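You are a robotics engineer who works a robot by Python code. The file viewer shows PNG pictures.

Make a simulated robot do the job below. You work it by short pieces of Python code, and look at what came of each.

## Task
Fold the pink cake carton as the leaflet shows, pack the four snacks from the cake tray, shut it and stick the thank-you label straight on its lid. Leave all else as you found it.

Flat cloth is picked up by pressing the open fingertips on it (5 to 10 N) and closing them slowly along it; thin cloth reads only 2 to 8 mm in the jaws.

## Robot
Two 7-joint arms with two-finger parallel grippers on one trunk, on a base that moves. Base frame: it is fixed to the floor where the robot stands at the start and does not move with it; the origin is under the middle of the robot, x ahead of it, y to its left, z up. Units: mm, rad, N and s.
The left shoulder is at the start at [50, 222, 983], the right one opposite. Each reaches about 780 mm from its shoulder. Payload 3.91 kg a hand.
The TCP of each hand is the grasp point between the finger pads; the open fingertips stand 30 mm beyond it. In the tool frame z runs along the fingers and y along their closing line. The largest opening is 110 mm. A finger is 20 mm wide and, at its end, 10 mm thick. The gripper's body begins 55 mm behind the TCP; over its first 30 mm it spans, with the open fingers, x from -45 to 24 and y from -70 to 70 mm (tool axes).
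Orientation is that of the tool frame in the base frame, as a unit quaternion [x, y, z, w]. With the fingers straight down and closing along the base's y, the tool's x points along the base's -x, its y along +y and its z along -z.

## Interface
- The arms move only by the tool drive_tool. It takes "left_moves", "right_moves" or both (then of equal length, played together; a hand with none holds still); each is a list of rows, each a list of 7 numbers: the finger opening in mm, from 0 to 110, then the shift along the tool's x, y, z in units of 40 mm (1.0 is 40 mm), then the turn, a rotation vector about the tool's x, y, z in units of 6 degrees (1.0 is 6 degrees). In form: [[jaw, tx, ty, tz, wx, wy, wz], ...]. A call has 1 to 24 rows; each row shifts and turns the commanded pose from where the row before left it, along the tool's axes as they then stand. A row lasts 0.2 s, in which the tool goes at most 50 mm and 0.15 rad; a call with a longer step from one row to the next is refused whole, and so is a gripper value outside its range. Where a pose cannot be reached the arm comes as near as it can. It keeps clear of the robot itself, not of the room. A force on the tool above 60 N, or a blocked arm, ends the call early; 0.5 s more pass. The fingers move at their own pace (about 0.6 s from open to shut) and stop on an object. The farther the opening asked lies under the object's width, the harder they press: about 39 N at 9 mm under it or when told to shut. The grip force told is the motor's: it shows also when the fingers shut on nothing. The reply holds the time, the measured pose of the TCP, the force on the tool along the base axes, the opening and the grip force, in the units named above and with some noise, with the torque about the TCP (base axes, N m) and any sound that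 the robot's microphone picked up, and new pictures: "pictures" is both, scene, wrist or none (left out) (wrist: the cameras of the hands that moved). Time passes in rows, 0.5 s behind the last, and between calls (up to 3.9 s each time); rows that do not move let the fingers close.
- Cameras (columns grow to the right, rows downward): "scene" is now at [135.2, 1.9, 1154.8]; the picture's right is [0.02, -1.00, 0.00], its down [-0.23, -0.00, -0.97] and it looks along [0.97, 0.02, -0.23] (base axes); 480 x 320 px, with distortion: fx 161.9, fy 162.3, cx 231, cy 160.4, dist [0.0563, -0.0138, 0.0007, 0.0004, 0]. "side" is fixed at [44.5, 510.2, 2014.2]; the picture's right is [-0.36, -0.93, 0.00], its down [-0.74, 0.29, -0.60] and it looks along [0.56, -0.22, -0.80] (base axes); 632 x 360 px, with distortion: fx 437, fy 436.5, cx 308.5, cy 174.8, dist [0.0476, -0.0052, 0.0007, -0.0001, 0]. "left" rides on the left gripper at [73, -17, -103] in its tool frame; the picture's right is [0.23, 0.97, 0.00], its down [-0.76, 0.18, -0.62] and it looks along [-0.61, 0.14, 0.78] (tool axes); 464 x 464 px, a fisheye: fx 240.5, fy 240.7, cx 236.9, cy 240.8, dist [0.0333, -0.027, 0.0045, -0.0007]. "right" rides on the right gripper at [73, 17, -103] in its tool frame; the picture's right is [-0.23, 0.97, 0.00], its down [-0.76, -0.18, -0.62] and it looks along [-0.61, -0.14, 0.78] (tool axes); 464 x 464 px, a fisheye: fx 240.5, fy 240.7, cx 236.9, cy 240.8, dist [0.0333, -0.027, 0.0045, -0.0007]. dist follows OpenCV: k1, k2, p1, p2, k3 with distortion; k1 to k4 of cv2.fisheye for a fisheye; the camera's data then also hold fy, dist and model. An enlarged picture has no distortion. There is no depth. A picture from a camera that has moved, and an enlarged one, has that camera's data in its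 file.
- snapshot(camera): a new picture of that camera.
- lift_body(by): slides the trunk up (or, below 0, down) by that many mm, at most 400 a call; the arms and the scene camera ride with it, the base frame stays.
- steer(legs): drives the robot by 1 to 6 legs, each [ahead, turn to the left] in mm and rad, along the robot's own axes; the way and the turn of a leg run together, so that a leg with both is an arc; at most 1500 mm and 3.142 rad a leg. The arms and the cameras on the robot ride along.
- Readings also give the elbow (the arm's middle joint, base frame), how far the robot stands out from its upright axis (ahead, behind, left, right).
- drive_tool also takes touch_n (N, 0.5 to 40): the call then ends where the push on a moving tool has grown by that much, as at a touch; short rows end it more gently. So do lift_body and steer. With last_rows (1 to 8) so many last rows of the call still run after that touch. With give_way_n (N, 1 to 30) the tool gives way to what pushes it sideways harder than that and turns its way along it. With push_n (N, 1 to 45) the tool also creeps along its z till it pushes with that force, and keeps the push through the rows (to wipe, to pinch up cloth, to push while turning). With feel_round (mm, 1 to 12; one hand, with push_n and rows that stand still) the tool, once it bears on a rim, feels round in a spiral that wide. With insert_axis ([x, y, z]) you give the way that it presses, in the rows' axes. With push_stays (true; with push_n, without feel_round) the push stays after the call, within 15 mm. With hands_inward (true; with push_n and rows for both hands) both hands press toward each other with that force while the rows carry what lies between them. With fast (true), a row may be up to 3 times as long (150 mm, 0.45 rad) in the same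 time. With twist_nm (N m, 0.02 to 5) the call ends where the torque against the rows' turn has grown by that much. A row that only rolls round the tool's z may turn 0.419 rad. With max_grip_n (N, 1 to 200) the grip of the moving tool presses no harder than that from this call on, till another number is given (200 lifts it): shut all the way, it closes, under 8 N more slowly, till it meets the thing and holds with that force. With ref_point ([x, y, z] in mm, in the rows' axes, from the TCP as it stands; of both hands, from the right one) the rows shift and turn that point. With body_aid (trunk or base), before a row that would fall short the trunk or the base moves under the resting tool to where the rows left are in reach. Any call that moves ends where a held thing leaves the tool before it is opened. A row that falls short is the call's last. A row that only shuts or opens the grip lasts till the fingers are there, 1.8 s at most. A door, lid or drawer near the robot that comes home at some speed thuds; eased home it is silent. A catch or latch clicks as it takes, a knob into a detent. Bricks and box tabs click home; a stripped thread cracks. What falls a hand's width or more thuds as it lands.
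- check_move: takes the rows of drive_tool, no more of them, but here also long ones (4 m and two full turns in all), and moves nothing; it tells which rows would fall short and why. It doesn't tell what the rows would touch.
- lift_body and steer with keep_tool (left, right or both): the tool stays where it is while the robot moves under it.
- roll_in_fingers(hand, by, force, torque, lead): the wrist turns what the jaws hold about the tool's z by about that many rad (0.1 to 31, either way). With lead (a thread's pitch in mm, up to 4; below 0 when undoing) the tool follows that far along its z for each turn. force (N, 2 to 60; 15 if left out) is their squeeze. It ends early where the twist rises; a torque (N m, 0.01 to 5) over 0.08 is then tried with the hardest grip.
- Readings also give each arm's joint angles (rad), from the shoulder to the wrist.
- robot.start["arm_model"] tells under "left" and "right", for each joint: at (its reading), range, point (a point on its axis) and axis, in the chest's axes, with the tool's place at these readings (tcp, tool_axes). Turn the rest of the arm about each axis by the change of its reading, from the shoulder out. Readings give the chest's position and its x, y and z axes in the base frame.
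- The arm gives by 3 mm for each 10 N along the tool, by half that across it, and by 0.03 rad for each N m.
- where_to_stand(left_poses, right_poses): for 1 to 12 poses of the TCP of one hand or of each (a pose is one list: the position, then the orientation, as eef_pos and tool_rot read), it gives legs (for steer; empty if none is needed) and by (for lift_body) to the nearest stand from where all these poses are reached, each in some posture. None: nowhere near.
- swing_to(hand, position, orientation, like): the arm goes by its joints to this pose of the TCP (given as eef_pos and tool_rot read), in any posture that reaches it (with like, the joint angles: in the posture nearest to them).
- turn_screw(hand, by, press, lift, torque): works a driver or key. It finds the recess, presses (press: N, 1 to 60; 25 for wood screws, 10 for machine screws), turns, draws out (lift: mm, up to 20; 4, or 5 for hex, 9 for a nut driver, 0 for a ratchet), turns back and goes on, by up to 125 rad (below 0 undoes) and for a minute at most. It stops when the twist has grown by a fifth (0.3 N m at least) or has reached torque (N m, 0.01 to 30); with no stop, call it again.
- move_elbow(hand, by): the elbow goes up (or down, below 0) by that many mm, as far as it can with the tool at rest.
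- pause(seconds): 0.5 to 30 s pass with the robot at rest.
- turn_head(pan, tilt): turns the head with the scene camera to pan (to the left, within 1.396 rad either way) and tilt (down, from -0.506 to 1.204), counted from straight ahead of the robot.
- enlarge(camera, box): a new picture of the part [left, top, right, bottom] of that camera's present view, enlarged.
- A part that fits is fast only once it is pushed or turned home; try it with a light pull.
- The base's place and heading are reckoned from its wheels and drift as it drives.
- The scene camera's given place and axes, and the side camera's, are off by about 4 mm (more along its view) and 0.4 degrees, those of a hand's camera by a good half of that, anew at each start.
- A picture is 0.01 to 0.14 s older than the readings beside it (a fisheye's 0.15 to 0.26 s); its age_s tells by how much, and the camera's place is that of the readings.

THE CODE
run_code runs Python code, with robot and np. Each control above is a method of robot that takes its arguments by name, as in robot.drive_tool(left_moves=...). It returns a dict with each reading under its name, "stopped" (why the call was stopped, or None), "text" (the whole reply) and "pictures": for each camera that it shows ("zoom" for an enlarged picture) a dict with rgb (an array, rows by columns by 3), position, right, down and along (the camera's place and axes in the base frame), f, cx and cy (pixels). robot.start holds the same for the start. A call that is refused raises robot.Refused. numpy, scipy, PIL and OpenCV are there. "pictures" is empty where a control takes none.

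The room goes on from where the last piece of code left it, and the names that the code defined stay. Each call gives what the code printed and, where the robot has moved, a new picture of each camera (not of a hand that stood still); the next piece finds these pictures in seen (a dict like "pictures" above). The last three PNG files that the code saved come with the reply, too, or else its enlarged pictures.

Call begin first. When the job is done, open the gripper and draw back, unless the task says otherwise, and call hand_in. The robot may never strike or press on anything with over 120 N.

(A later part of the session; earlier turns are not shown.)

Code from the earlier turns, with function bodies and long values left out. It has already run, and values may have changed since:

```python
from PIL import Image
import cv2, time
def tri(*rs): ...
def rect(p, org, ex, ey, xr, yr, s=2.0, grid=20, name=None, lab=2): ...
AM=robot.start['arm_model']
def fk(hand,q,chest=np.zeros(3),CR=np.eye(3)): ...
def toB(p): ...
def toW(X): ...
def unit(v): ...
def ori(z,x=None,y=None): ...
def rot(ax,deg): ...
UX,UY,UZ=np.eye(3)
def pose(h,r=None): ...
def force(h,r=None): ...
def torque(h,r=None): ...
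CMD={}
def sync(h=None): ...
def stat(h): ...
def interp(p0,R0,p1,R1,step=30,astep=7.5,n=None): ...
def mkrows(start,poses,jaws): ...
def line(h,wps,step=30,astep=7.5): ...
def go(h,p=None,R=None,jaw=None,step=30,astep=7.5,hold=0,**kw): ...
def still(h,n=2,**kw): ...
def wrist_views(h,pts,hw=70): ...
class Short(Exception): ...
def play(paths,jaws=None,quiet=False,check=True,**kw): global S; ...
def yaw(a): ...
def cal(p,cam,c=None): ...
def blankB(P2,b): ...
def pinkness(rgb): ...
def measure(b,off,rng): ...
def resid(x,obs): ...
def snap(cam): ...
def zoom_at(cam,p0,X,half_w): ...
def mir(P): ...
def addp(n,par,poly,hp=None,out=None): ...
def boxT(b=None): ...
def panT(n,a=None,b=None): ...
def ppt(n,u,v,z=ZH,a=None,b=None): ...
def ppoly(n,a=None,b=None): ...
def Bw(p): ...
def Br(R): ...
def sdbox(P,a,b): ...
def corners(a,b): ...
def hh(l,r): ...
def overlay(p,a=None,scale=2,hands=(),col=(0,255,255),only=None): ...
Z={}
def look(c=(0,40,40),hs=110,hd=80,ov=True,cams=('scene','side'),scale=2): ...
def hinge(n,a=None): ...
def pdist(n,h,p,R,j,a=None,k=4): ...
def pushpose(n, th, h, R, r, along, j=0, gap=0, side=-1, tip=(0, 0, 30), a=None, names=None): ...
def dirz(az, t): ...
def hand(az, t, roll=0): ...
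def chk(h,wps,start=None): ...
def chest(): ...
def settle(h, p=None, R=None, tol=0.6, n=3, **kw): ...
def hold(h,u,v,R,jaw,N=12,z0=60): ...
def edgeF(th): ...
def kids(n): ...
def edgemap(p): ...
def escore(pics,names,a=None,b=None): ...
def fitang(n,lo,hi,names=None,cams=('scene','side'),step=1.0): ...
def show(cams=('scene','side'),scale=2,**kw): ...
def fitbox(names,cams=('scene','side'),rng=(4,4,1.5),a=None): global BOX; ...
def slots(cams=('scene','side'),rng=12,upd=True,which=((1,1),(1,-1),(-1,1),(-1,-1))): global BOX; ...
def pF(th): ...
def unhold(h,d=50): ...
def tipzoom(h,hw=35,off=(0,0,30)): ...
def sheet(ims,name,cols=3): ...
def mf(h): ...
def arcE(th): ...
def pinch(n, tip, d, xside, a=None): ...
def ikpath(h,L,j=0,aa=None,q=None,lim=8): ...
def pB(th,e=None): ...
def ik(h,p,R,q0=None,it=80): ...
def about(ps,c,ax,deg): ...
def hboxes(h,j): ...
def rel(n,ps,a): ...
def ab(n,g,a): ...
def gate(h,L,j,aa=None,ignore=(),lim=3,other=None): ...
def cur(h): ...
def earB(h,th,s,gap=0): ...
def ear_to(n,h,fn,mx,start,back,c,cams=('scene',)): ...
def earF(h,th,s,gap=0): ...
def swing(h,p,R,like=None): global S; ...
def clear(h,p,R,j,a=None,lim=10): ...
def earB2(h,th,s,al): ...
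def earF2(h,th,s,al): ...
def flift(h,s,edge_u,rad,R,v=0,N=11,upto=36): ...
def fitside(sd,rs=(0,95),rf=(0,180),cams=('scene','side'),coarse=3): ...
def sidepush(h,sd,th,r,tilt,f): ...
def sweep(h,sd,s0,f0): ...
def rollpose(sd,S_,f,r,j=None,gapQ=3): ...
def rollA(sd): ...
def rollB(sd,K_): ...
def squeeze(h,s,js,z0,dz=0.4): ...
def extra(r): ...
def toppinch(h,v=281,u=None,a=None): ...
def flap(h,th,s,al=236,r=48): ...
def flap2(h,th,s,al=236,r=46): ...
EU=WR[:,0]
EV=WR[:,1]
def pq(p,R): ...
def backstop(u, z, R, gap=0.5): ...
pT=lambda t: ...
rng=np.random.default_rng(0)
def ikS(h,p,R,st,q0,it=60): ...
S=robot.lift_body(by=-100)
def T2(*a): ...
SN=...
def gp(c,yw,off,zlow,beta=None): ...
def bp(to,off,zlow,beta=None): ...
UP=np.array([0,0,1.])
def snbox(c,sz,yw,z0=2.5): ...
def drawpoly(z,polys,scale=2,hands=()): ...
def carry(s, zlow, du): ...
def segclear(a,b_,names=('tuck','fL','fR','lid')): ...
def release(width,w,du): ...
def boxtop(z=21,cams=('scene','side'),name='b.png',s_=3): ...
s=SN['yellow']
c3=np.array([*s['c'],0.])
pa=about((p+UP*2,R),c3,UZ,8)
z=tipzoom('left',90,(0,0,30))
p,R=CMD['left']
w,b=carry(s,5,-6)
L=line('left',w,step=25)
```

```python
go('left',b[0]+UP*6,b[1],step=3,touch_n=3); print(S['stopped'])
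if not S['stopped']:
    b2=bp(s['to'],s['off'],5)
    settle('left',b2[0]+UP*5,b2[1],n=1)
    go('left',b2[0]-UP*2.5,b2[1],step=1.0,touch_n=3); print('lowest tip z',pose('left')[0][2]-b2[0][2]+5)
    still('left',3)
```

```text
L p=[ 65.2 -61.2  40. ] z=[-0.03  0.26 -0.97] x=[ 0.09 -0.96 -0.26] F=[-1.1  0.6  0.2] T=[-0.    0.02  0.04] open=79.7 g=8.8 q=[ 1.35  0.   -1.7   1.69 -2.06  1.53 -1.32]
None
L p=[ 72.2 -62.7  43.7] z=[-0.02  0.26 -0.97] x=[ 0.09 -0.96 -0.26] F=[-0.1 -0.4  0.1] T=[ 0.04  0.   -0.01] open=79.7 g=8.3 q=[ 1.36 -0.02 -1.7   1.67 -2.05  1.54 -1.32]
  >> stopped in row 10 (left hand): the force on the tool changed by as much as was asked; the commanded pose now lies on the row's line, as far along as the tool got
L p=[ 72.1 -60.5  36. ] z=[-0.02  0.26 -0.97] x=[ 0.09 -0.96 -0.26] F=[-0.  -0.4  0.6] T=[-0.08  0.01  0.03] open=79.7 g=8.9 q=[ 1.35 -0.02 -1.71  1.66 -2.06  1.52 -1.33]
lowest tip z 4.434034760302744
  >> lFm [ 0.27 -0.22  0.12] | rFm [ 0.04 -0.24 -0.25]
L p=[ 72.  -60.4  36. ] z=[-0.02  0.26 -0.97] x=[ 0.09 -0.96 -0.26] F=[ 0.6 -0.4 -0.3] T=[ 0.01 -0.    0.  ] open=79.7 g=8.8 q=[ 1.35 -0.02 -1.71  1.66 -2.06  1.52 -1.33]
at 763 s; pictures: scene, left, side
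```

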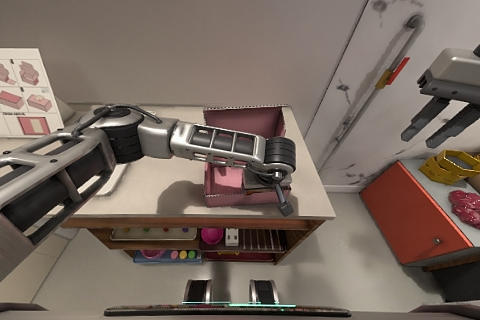

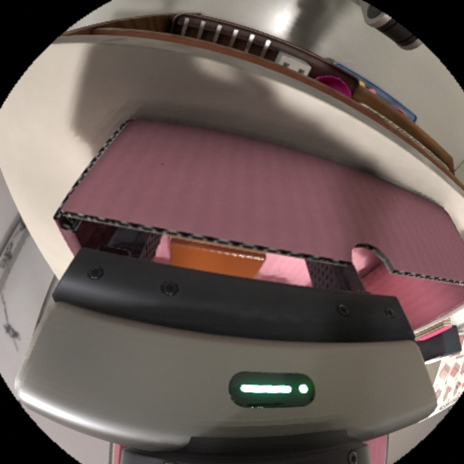

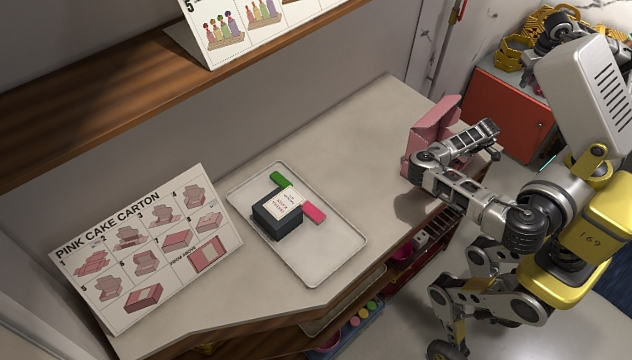

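```python
release(79.7,w,-6)
s=SN['pink']; s['off']=6; s['c']=(-433,118)
g=gp(s['c'],s['yaw'],s['off'],5.5)
play({'left':line('left',[w[0],(g[0]+UP*110+[20,-40,0],g[1]),(g[0]+UP*50+[0,-14,0],g[1])])},{'left':54})
settle('left',g[0]+UP*32+[0,-8,0],g[1],n=1)
z=tipzoom('left',90,(0,0,45))
Image.fromarray(drawpoly(z,[snbox(s['c'],s['sz'],s['yaw'])],hands=[('left',*cur('left'))])).save('c.png')
look((20,-10,60),90,80); boxtop()
```

```text
>> lFm [ 0.16 -0.14  0.14] | rFm [-0.2  -0.03  0.01]
L p=[ 52.4 -66.  139.8] z=[-0.02  0.27 -0.96] x=[ 0.09 -0.96 -0.27] F=[-0.1 -0.2  0. ] T=[-0.   -0.03  0.01] open=85.6 g=0.2 q=[ 1.52  0.04 -1.53  1.81 -1.87  1.69 -1.31]
L p=[-433.1   89.2   85.9] z=[-0.02  0.26 -0.97] x=[ 0.08 -0.96 -0.26] F=[-0.1 -0.3  0.1] T=[0.03 0.01 0.01] open=54.5 g=0.1 q=[ 1.35  1.13 -1.45  1.44 -1.75  1.24 -2.74]
L p=[-432.5   96.7   69.2] z=[-0.02  0.26 -0.97] x=[ 0.07 -0.96 -0.26] F=[1.1 0.1 0.4] T=[-0.03  0.01  0.02] open=54.5 g=0.0 q=[ 1.37  1.1  -1.52  1.39 -1.73  1.19 -2.76]
at 772 s; pictures: scene, left, side, c.png, a.png, b.png
```

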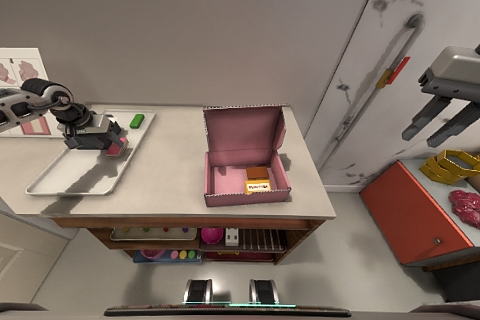

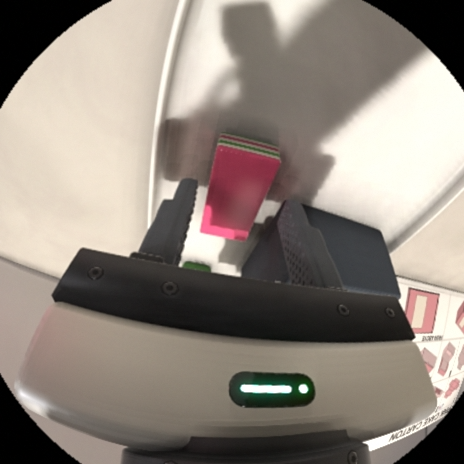

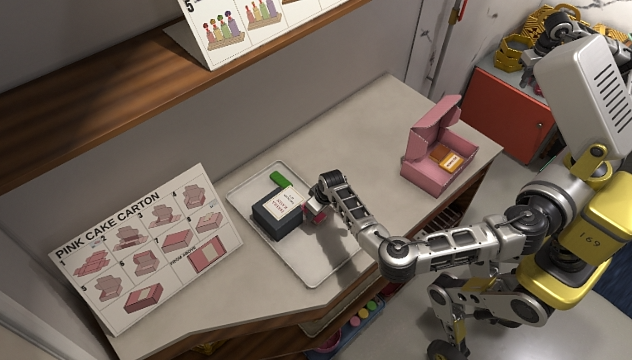

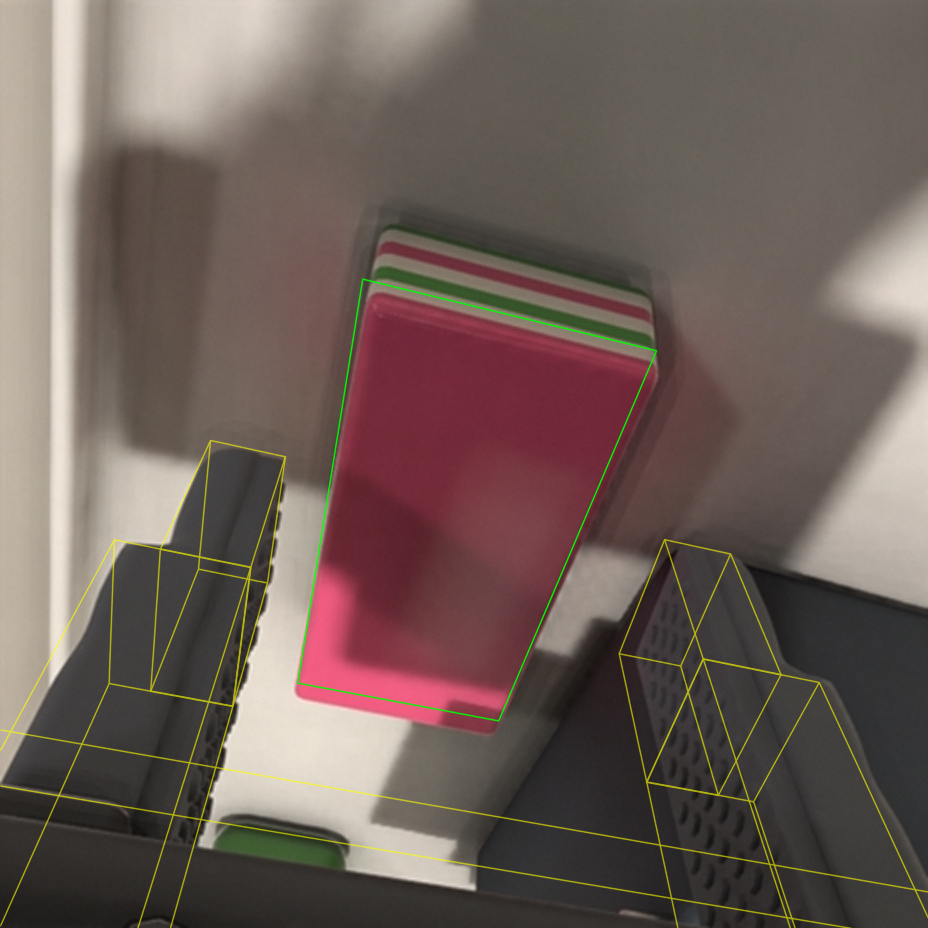

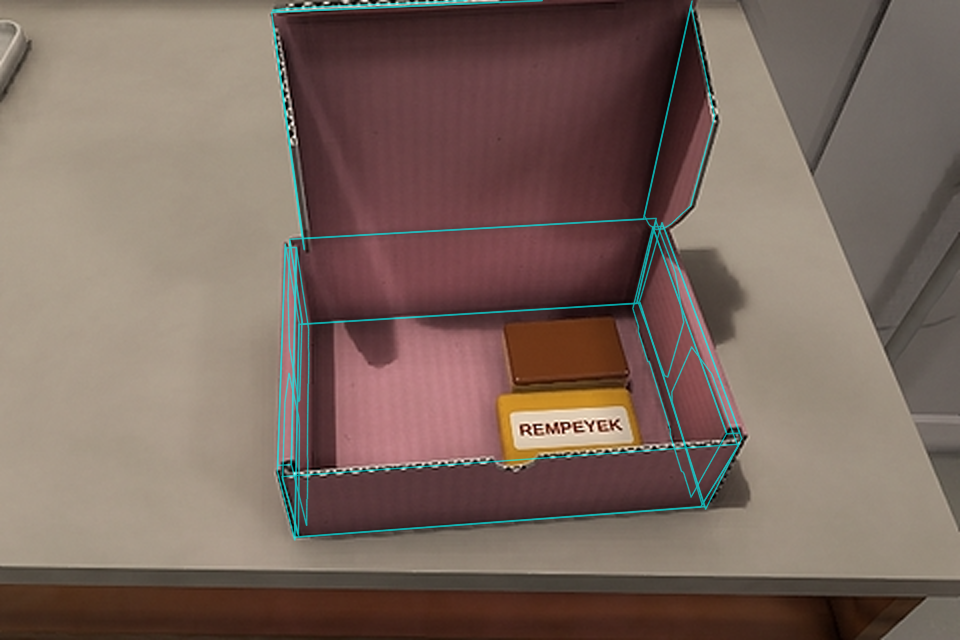

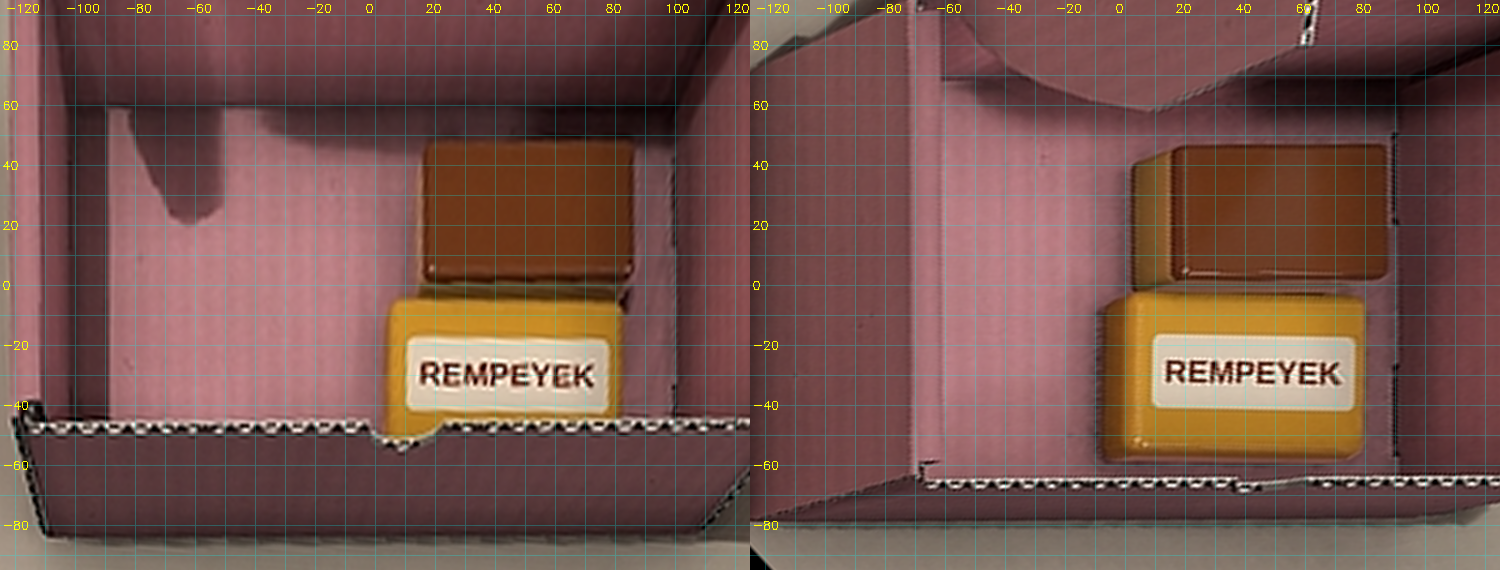

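```python
s['c']=(-433.5,119.5); s['off']=7
g=gp(s['c'],s['yaw'],s['off'],6.5)
play({'left':line('left',[(g[0]+UP*22+[0,-4,0],g[1])],step=5)+[(g[0]+UP*22+[0,-4,0],g[1])]*2},{'left':50},quiet=True)
go('left',g[0],g[1],step=3,touch_n=4); print('tip z',pose('left')[0][2]-g[0][2]+6.5)
if not S['stopped']:
    play({'left':[CMD['left']]*12},{'left':0},max_grip_n=6)
    z=tipzoom('left',90,(0,0,30)); Image.fromarray(cv2.resize(z['rgb'],None,fx=2,fy=2)).save('a.png')
```

```text
>> lFm [-0.13  0.   -0.32] | rFm [ 0.14 -0.27 -0.04]
L p=[-432.   105.4   38.3] z=[-0.02  0.26 -0.97] x=[ 0.07 -0.96 -0.26] F=[-0.2 -1.   0.7] T=[-0.02 -0.    0.  ] open=50.6 g=0.1 q=[ 1.32  1.05 -1.53  1.32 -1.75  1.12 -2.77]
tip z 6.734034760302698
  >> lFm [-0.23 -0.13  0.07] | rFm [-0.02  0.03 -0.07]
L p=[-431.9  103.9   38.4] z=[-0.03  0.26 -0.97] x=[ 0.07 -0.96 -0.26] F=[ 0.1 -0.1  0.1] T=[ 0.03 -0.01  0.03] open=39.9 g=8.1 q=[ 1.32  1.05 -1.53  1.32 -1.75  1.12 -2.76]
at 778 s; pictures: scene, left, side, a.png
```

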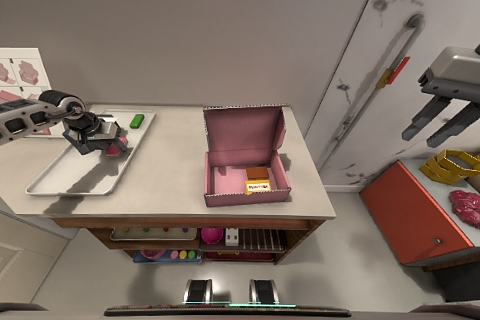

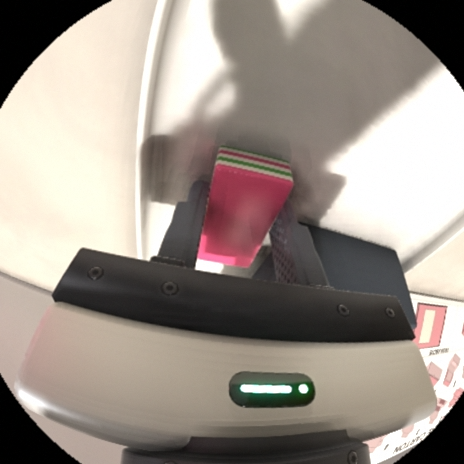

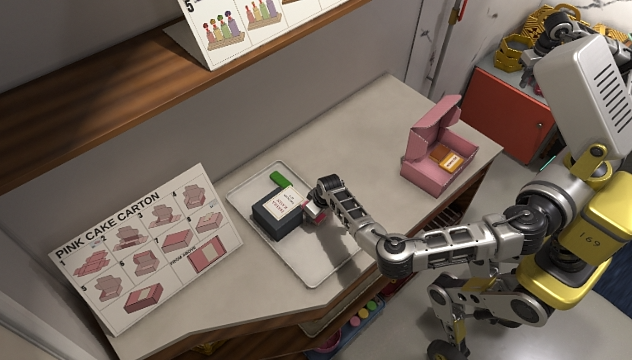

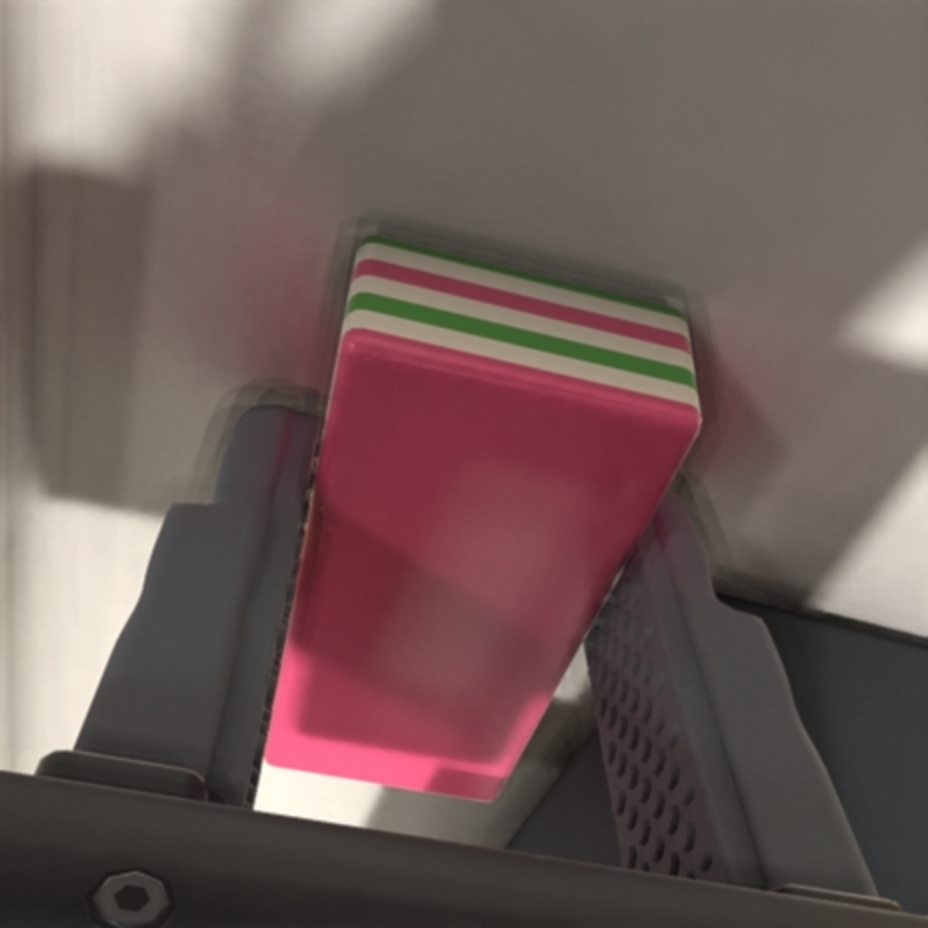

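```python
sync(); p,R=CMD['left']
go('left',p+UP*8,step=4,quiet=True); go('left',p+UP*20+[6,-50,0],step=15,quiet=True); go('left',p+UP*100+[20,-90,0],step=25,hold=3); print('weight',mf('left'))
s['to']=(-20,23)
w,b=carry(s,5,-7)
L=line('left',w,step=25); gate('left',L,40,other=cur('right'))
q=S['left_joint angles']
for p_,R_ in w[1:]:
    q,e,el,wr=ik('left',p_,R_,q); print(p_.round(0),segclear(el,wr))
play({'left':line('left',w[:2],step=30)}); play({'left':line('left',w[2:4],step=15)})
Z['left']=tipzoom('left',130,(15,0,30)); Image.fromarray(overlay(Z['left'],scale=2,hands=[('left',*pose('left'),40)])).save('a.png')
```

```text
>> lFm [ 0.   -0.44 -0.57] | rFm [-0.1  -0.04  0.36]
L p=[-413.5   14.7  137.9] z=[-0.03  0.26 -0.97] x=[ 0.07 -0.96 -0.26] F=[ 0.2 -0.4 -1. ] T=[0.01 0.02 0.03] open=39.9 g=8.0 q=[ 1.44  1.36 -1.43  1.84 -1.74  1.37 -2.58]
weight [ 0.   -0.44 -0.57]
clear {'hand': (186.5, 'wrist', 'cam', 17), 'fL': (14.7, 'bar', 22), 'floor': (7.9, 'tip+', 23), 'table': (10.0, 'tip+', 23)}
[  9. -69. 142.] {'tuck': 125.0, 'fL': 155.0, 'fR': 210.0, 'lid': 185.0}
[ -2. -46.  92.] {'tuck': 94.0, 'fL': 115.0, 'fR': 175.0, 'lid': 156.0}
[ -4. -22.  57.] {'tuck': 73.0, 'fL': 82.0, 'fR': 150.0, 'lid': 132.0}
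[ -4. -22.  42.] {'tuck': 77.0, 'fL': 75.0, 'fR': 146.0, 'lid': 131.0}
L p=[  9.2 -70.  144.5] z=[-0.02  0.26 -0.97] x=[ 0.08 -0.96 -0.26] F=[-0.5 -0.4 -0.4] T=[ 0.02  0.   -0.02] open=39.9 g=8.4 q=[ 1.47  0.19 -1.46  1.96 -1.89  1.75 -1.34]
L p=[ -3.7 -23.1  58.7] z=[-0.02  0.26 -0.97] x=[ 0.08 -0.96 -0.26] F=[-0.2 -0.2 -0.1] T=[-0.01  0.    0.  ] open=39.9 g=8.4 q=[ 1.38  0.24 -1.65  1.8  -2.04  1.51 -1.47]
at 787 s; pictures: scene, left, side, a.png
```

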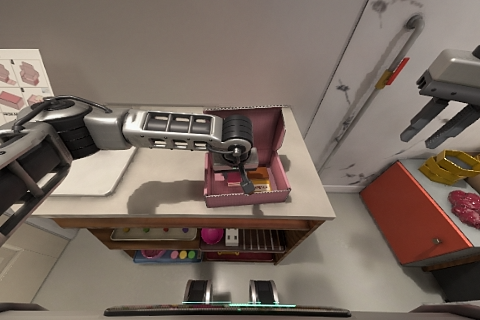

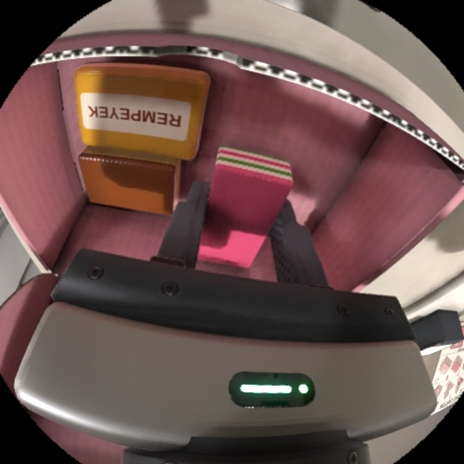

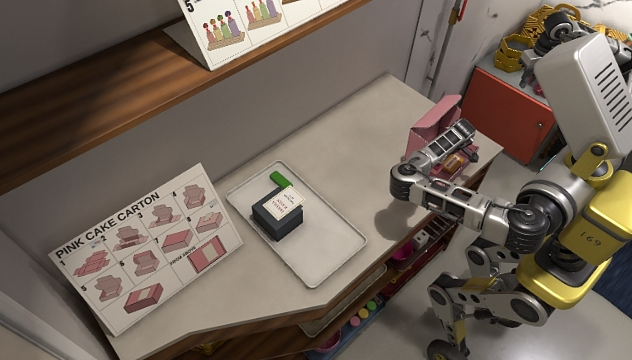

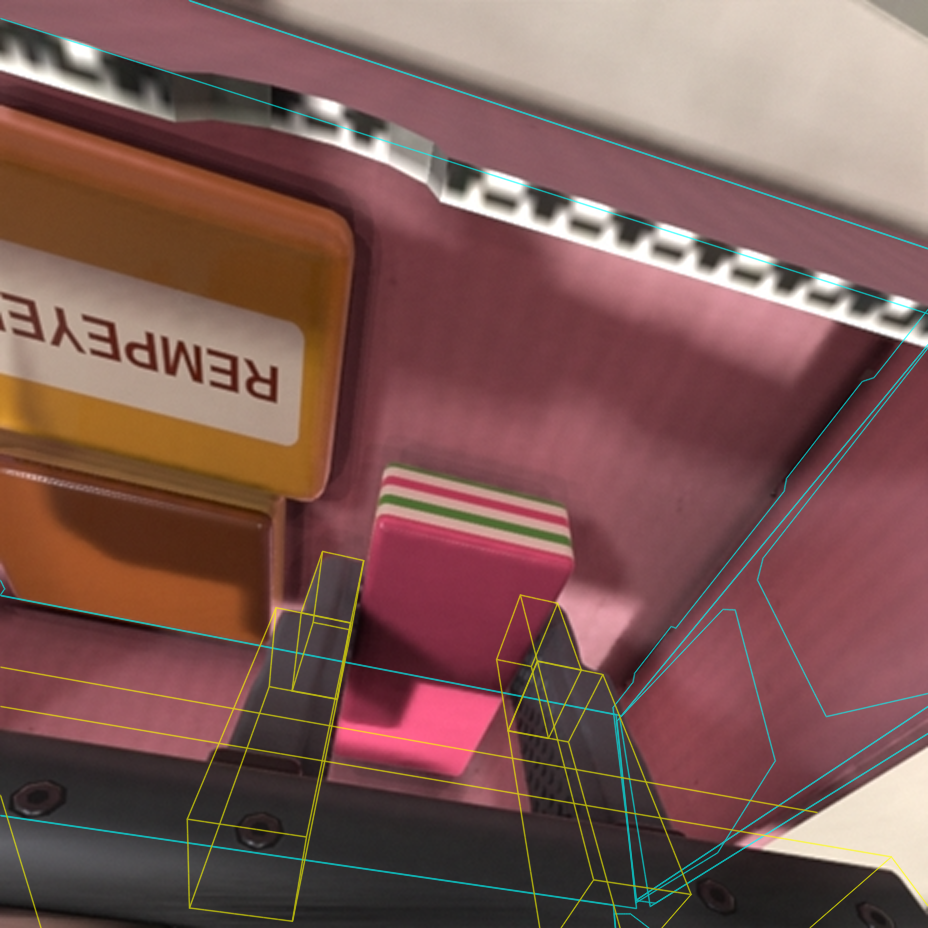

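```python
go('left',b[0]+UP*6,b[1],step=3,touch_n=3); print(S['stopped'])
if not S['stopped']:
    b2=bp(s['to'],s['off'],5)
    settle('left',b2[0]+UP*5,b2[1],n=1)
    go('left',b2[0]-UP*2.5,b2[1],step=1.0,touch_n=3); zz=pose('left')[0][2]-b2[0][2]+5; print('lowest tip z',zz)
    still('left',3)
    if zz<6.5:
        release(39.9,w,-7)
        play({'left':line('left',[w[0],([-250,-60,200],w[0][1])])})
        look((20,-10,60),90,80); boxtop()
```

```text
L p=[ -5.2 -23.7  45.4] z=[-0.02  0.26 -0.97] x=[ 0.08 -0.96 -0.26] F=[-0.8 -0.6 -1.2] T=[-0.03  0.    0.03] open=39.9 g=8.1 q=[ 1.36  0.24 -1.67  1.78 -2.07  1.49 -1.47]
None
L p=[  4.6 -21.8  41.1] z=[-0.03  0.26 -0.97] x=[ 0.09 -0.96 -0.26] F=[-0.1  0.  -0.8] T=[-0.01 -0.01  0.02] open=39.9 g=8.2 q=[ 1.35  0.2  -1.67  1.74 -2.07  1.5  -1.47]
  >> stopped in row 8 (left hand): the force on the tool changed by as much as was asked; the commanded pose now lies on the row's line, as far along as the tool got
L p=[  3.4 -20.2  35.4] z=[-0.03  0.26 -0.97] x=[ 0.08 -0.96 -0.26] F=[ 0.4 -1.   1.2] T=[0.03 0.01 0.  ] open=39.9 g=8.2 q=[ 1.34  0.21 -1.68  1.74 -2.08  1.48 -1.47]
lowest tip z 3.834034760302721
  >> lFm [-0.03 -0.35  0.37] | rFm [-0.03  0.21  0.19]
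L p=[  3.4 -20.2  35.4] z=[-0.03  0.26 -0.97] x=[ 0.09 -0.96 -0.26] F=[-0.5 -0.   0.6] T=[0.01 0.04 0.  ] open=39.9 g=8.4 q=[ 1.34  0.21 -1.68  1.74 -2.08  1.48 -1.47]
  >> lFm [ 0.11 -0.11 -0.03] | rFm [-0.01  0.03  0.12]
L p=[  7.6 -69.6 142.2] z=[-0.02  0.26 -0.97] x=[ 0.09 -0.96 -0.26] F=[-0.7 -0.9 -0.1] T=[-0.04  0.01  0.04] open=45.7 g=0.1 q=[ 1.51  0.2  -1.52  1.96 -1.86  1.7  -1.32]
L p=[-251.5  -59.   199.3] z=[-0.02  0.26 -0.97] x=[ 0.09 -0.96 -0.26] F=[-0.  -0.9 -0.9] T=[-0.01 -0.02 -0.01] open=45.7 g=0.1 q=[ 1.58  1.15 -1.36  2.29 -1.66  1.64 -1.93]
at 799 s; pictures: scene, left, side, a.png, b.png
```

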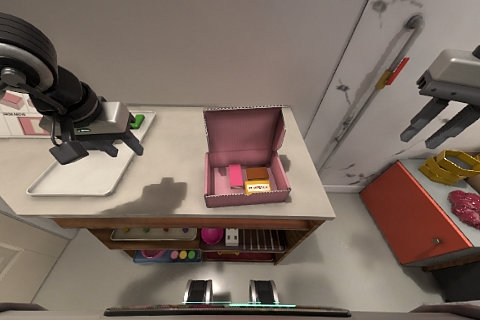

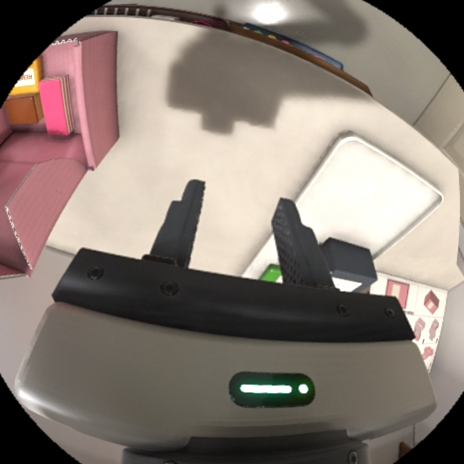

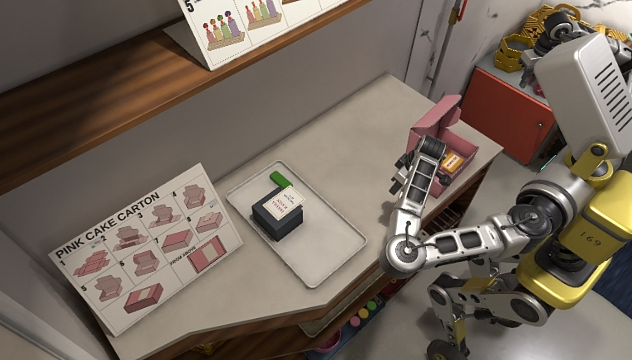

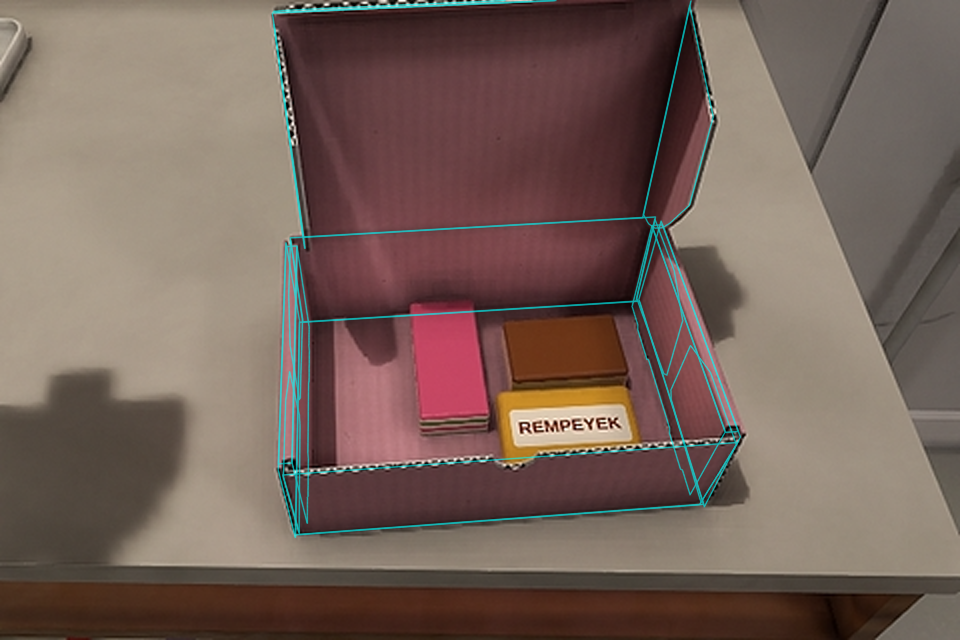

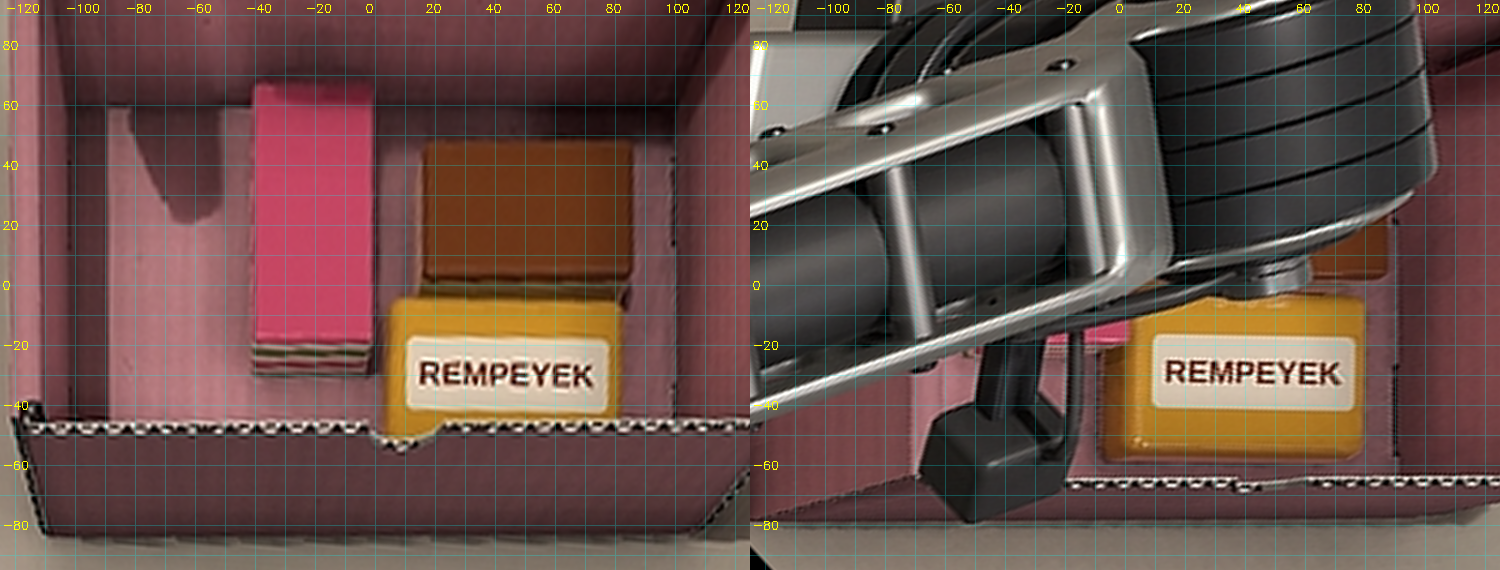

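```python
def best(h,p,R,st,seeds=6):
    out=[]; lo,hi=np.array(AM[h]['range']).T
    for i in range(seeds):
        q0=np.array([1.5,0.9,-1.5,1.5,-1.5,1.4,-0.5])+(rng.normal(size=7)*[0.4,0.4,0.4,0.3,1,0.3,2] if i else 0)
        q,e,el,wr=ikS(h,np.array(p,float),R,st,np.clip(q0,lo+.1,hi-.1))
        out.append((round(e,2),-min(np.min(q-lo),np.min(hi-q)),q.round(2),el.round(0)))
    return min(out,key=lambda t:t[:2])
for st in [(-12,-430,0,293),(-12,-430,0,200),(-300,-480,-70,300)]:
    print(st)
    for az in (90,70,55):
        for roll in (90,-90):
            R=hand(az,0,roll); p=np.array([-463,170,80])-R[:,2]*30
            R2=hand(az-85,10,roll); p2=np.array([48,-70,90])-R2[:,2]*30
            print('  ',az,roll,'cam',R[:,0].round(1),best('left',p,R,st),'|',best('left',p2,R2,st))
s=SN['green']
for st in [(-300,-480,-70,300),(-330,-480,-70,300),(-330,-500,-60,300),(-270,-480,-70,300)]:
    print(st)
    for k,(p,R) in {'g':gp(s['c'],s['yaw'],20,6),'gup':(gp(s['c'],s['yaw'],20,6)[0]+[60,0,60],gp(s['c'],s['yaw'],20,6)[1]),'b':bp((-68,-10),20,5),'bup':(Bw([-190,-45,140]),bp((-68,-10),20,5)[1])}.items():
        q,e,el,wr=ikS('left',p,R,st,S['left_joint angles']); print('  ',k,round(e,3),q.round(2),el.round(0),segclear(el,wr) if k=='b' else '')
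```

```text
(-12, -430, 0, 293)
   90 90 cam [0. 1. 0.] (np.float64(0.03), np.float64(-0.3088514483288127), array([ 1.32,  0.17, -2.23,  0.4 , -2.49,  1.7 ,  0.49]), array([-269.,  -96.,  208.])) | (np.float64(0.0), np.float64(-0.31275315926549), array([ 0.14, -0.09, -1.33,  1.98, -1.24, -1.58,  2.61]), array([-189., -333.,    2.]))
   90 -90 cam [-0. -1.  0.] (np.float64(0.03), np.float64(-0.23520622510945755), array([ 1.34,  0.16, -2.33,  0.4 , -2.39,  1.68, -2.63]), array([-267.,  -95.,  211.])) | (np.float64(0.21), np.float64(-0.08000000000000002), array([ 1.79, -0.32, -2.16,  2.09, -2.49,  1.93, -2.15]), array([-125., -107.,  341.]))
   70 90 cam [0.3 0.9 0. ] (np.float64(0.0), np.float64(-0.16453324422875193), array([ 1.54,  0.43, -2.4 ,  1.1 , -2.59,  1.69,  0.75]), array([-346., -104.,  269.])) | (np.float64(0.05), np.float64(-0.08000000000000002), array([ 1.8 , -0.32, -2.31,  2.23, -2.78,  1.93,  0.99]), array([-126., -107.,  343.]))
   70 -90 cam [-0.3 -0.9  0. ] (np.float64(0.0), np.float64(-0.1740657422749079), array([ 1.49,  0.47, -2.29,  1.1 , -2.69,  1.71, -2.44]), array([-355., -109.,  259.])) | (np.float64(0.04), np.float64(-0.08000000000000007), array([ 1.19,  0.1 , -2.03,  2.22,  2.78,  1.93, -2.92]), array([-245., -107.,  174.]))
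   55 90 cam [0.6 0.8 0. ] (np.float64(0.0), np.float64(-0.5272680381531951), array([ 0.58,  0.57, -0.64,  1.38,  2.34,  1.37, -0.03]), array([-384., -227.,   86.])) | (np.float64(0.1), np.float64(-0.08000000000000002), array([-0.66, -0.32, -0.55,  2.31, -2.78,  0.52, -2.47]), array([-130., -537.,   61.]))
   55 -90 cam [-0.6 -0.8  0. ] (np.float64(0.0), np.float64(-0.12414636152348102), array([ 0.94,  0.76, -1.31,  1.38,  2.73,  1.57, -2.88]), array([-426., -193.,  163.])) | (np.float64(0.0), np.float64(-0.187169977850695), array([ 0.7 ,  0.43, -1.62,  2.33, -0.63, -1.34, -0.28]), array([-339., -201.,   79.]))
(-12, -430, 0, 200)
   90 90 cam [0. 1. 0.] (np.float64(0.0), np.float64(-0.2398086812417432), array([ 1.05, -0.16,  0.51,  0.71,  1.07,  1.37, -0.1 ]), array([-196., -115.,   69.])) | (np.float64(0.0), np.float64(-0.08000000000000002), array([ 0.04, -0.32, -1.23,  2.11, -1.33, -1.5 ,  2.25]), array([-122., -363.,  -76.]))
   90 -90 cam [-0. -1.  0.] (np.float64(0.0), np.float64(-0.25071476023026534), array([ 1.05, -0.15,  0.48,  0.71, -2.04, -1.38, -0.11]), array([-199., -115.,   68.])) | (np.float64(0.0), np.float64(-0.08729514535134131), array([ 0.47, -0.21, -1.38,  2.11, -1.06, -1.92, -0.73]), array([-154., -246.,  -54.]))
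   70 90 cam [0.3 0.9 0. ] (np.float64(0.0), np.float64(-0.21189781161981847), array([ 1.74,  0.55, -2.31,  1.3 , -2.65,  1.77,  0.59]), array([-378., -120.,  230.])) | (np.float64(0.0), np.float64(-0.10184411148644457), array([ 2.06, -0.23, -2.06,  2.37, -2.59,  1.91,  0.92]), array([-150., -123.,  326.]))
   70 -90 cam [-0.3 -0.9  0. ] (np.float64(0.0), np.float64(-0.22755474652620666), array([ 1.75,  0.54, -2.34,  1.3 , -2.63,  1.77, -2.54]), array([-375., -119.,  233.])) | (np.float64(0.0), np.float64(-0.10023435750687876), array([ 2.19, -0.3 , -2.09,  2.37, -2.5 ,  1.82, -2.09]), array([-129., -147.,  355.]))
   55 90 cam [0.6 0.8 0. ] (np.float64(0.0), np.float64(-0.08019215881490194), array([ 1.88,  0.66, -2.48,  1.57, -2.78,  1.62,  0.69]), array([-408., -145.,  259.])) | (np.float64(0.08), np.float64(-0.08000000000000007), array([ 2.32, -0.29, -2.27,  2.43, -2.78,  1.61,  1.16]), array([-134., -166.,  382.]))
   55 -90 cam [-0.6 -0.8  0. ] (np.float64(0.0), np.float64(-0.08000000000000007), array([ 1.88,  0.66, -2.49,  1.57, -2.78,  1.62, -2.45]), array([-408., -145.,  259.])) | (np.float64(0.08), np.float64(-0.08000000000000007), array([ 2.32, -0.29, -2.27,  2.43, -2.78,  1.61, -1.98]), array([-134., -166.,  382.]))
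(-300, -480, -70, 300)
   90 90 cam [0. 1. 0.] (np.float64(0.02), np.float64(-0.08000000000000007), array([-1.07,  1.87, -0.07,  1.36, -1.74,  1.93,  1.16]), array([-345.,   43.,  324.])) | (np.float64(0.06), np.float64(-0.08000000000000007), array([ 1.82,  0.08, -2.49,  1.64, -1.84,  1.93,  1.21]), array([ -59., -142.,  358.]))
   90 -90 cam [-0. -1.  0.] (np.float64(0.02), np.float64(-0.08000000000000007), array([-1.07,  1.87, -0.07,  1.36, -1.74,  1.93, -1.98]), array([-345.,   43.,  324.])) | (np.float64(0.06), np.float64(-0.08000000000000007), array([ 1.82,  0.08, -2.49,  1.64, -1.84,  1.93, -1.93]), array([ -59., -142.,  358.]))
   70 90 cam [0.3 0.9 0. ] (np.float64(0.0), np.float64(-0.08367055778650578), array([-0.73,  1.83, -0.38,  1.69, -2.08,  1.92,  1.29]), array([-373.,   38.,  338.])) | (np.float64(0.0), np.float64(-0.08000000000000007), array([ 0.38,  0.32, -0.79,  1.94,  2.15,  1.93, -0.34]), array([-244., -138.,   39.]))
   70 -90 cam [-0.3 -0.9  0. ] (np.float64(0.0), np.float64(-0.08000000000000007), array([-0.72,  1.82, -0.38,  1.69, -2.08,  1.93, -1.85]), array([-374.,   38.,  338.])) | (np.float64(0.05), np.float64(-0.08000000000000007), array([ 1.84,  0.21, -2.49,  1.94, -2.19,  1.93, -1.94]), array([ -76., -110.,  362.]))
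   55 90 cam [0.6 0.8 0. ] (np.float64(0.0), np.float64(-0.09690796337705354), array([-0.46,  1.82, -0.7 ,  1.9 , -2.34,  1.91,  1.37]), array([-391.,   34.,  348.])) | (np.float64(0.07), np.float64(-0.08000000000000007), array([ 1.81,  0.39, -2.49,  2.13, -2.58,  1.93,  1.08]), array([-106.,  -63.,  352.]))
   55 -90 cam [-0.6 -0.8  0. ] (np.float64(0.0), np.float64(-0.08000000000000007), array([-0.39,  1.8 , -0.75,  1.9 , -2.37,  1.93, -1.79]), array([-397.,   33.,  345.])) | (np.float64(0.0), np.float64(-0.08786429640289328), array([ 0.54,  0.65, -1.08,  2.13, -0.66, -1.92, -0.12]), array([-260.,  -52.,   92.]))
(-300, -480, -70, 300)
   g 0.0 [ 1.52  2.08 -1.83  1.38 -1.65  1.07 -2.53] [-542.  -45.  301.] 
   gup 0.0 [ 1.5   2.02 -1.6   1.47 -1.71  1.28 -2.39] [-527.  -31.  307.] 
   b 0.0 [ 1.31  1.09 -1.55  2.08 -1.97  1.62 -0.83] [-275.   37.  260.] {'tuck': 85.0, 'fL': 80.0, 'fR': 203.0, 'lid': 119.0}
   bup 0.116 [ 1.73  1.42 -1.61  2.43 -1.59  1.83 -0.83] [-369.   41.  309.] 
(-330, -480, -70, 300)
   g 0.002 [ 1.49  2.03 -1.81  1.41 -1.66  1.07 -2.44] [-561.  -35.  304.] 
   gup 0.0 [ 1.48  1.95 -1.59  1.47 -1.72  1.29 -2.32] [-543.  -19.  308.] 
   b 0.0 [ 1.32  1.   -1.54  1.96 -1.96  1.63 -0.86] [-280.   30.  256.] {'tuck': 88.0, 'fL': 81.0, 'fR': 203.0, 'lid': 122.0}
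   bup 0.024 [ 1.58  1.35 -1.47  2.43 -1.65  1.84 -0.77] [-377.   44.  302.] 
(-330, -500, -60, 300)
   g 0.0 [ 1.38  1.7  -1.7   1.27 -1.63  1.08 -2.44] [-563.  -34.  301.] 
   gup 0.0 [ 1.43  1.62 -1.51  1.3  -1.73  1.32 -2.34] [-542.  -21.  300.] 
   b 0.002 [ 1.34  0.76 -1.53  1.76 -1.98  1.63 -1.  ] [-300.   -6.  248.] {'tuck': 101.0, 'fL': 91.0, 'fR': 203.0, 'lid': 139.0}
   bup 0.0 [ 1.53  1.12 -1.43  2.28 -1.72  1.83 -0.88] [-400.   16.  297.] 
(-270, -480, -70, 300)
   g 0.001 [ 1.57  2.13 -1.84  1.34 -1.64  1.07 -2.62] [-522.  -56.  295.] 
   gup 0.001 [ 1.52  2.07 -1.62  1.45 -1.7   1.27 -2.47] [-509.  -43.  306.] 
   b 0.0 [ 1.29  1.18 -1.56  2.18 -1.99  1.61 -0.8 ] [-272.   41.  264.] {'tuck': 83.0, 'fL': 79.0, 'fR': 203.0, 'lid': 117.0}
   bup 0.203 [ 1.84  1.51 -1.71  2.43 -1.54  1.84 -0.91] [-366.   36.  307.]
at 799 s; pictures: none, as the robot has not moved
```

```python
S=robot.lift_body(by=120); extra(S); sync()
go('left',[-170,-110,330],hand(0,80,180),quiet=True)
go('right',[170,-110,340],yaw(-30),quiet=True)
print(S['stands out'],toW(S['left_elbow']).round(0),toW(S['right_elbow']).round(0),toW(S['chest position']).round(0))
FP=[]
for pan in (-1.35,1.35):
    S=robot.turn_head(pan=pan,tilt=0.9); FP.append(snap('scene'))
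S=robot.turn_head(pan=0,tilt=0.85); sync()
FP.append(snap('side')); FP.append(snap('right'))
ims=[rect(p,toB([0,0,-800]),EU,EV,(-1300,1100),(-1700,300),s=0.3,grid=200,lab=1) for p in FP]
sheet(ims,'a.png',2); sheet([FP[0],FP[1]],'b.png',2)
```

```text
>> right hand out of reach, approached as far as the arm can: row 1
[369.0, 293.0, 503.0, 515.0] [-450. -176.  460.] [ 439. -187.  456.] [ -12. -429.  436.]
at 811 s; pictures: scene, right, left, side, a.png, b.png
```

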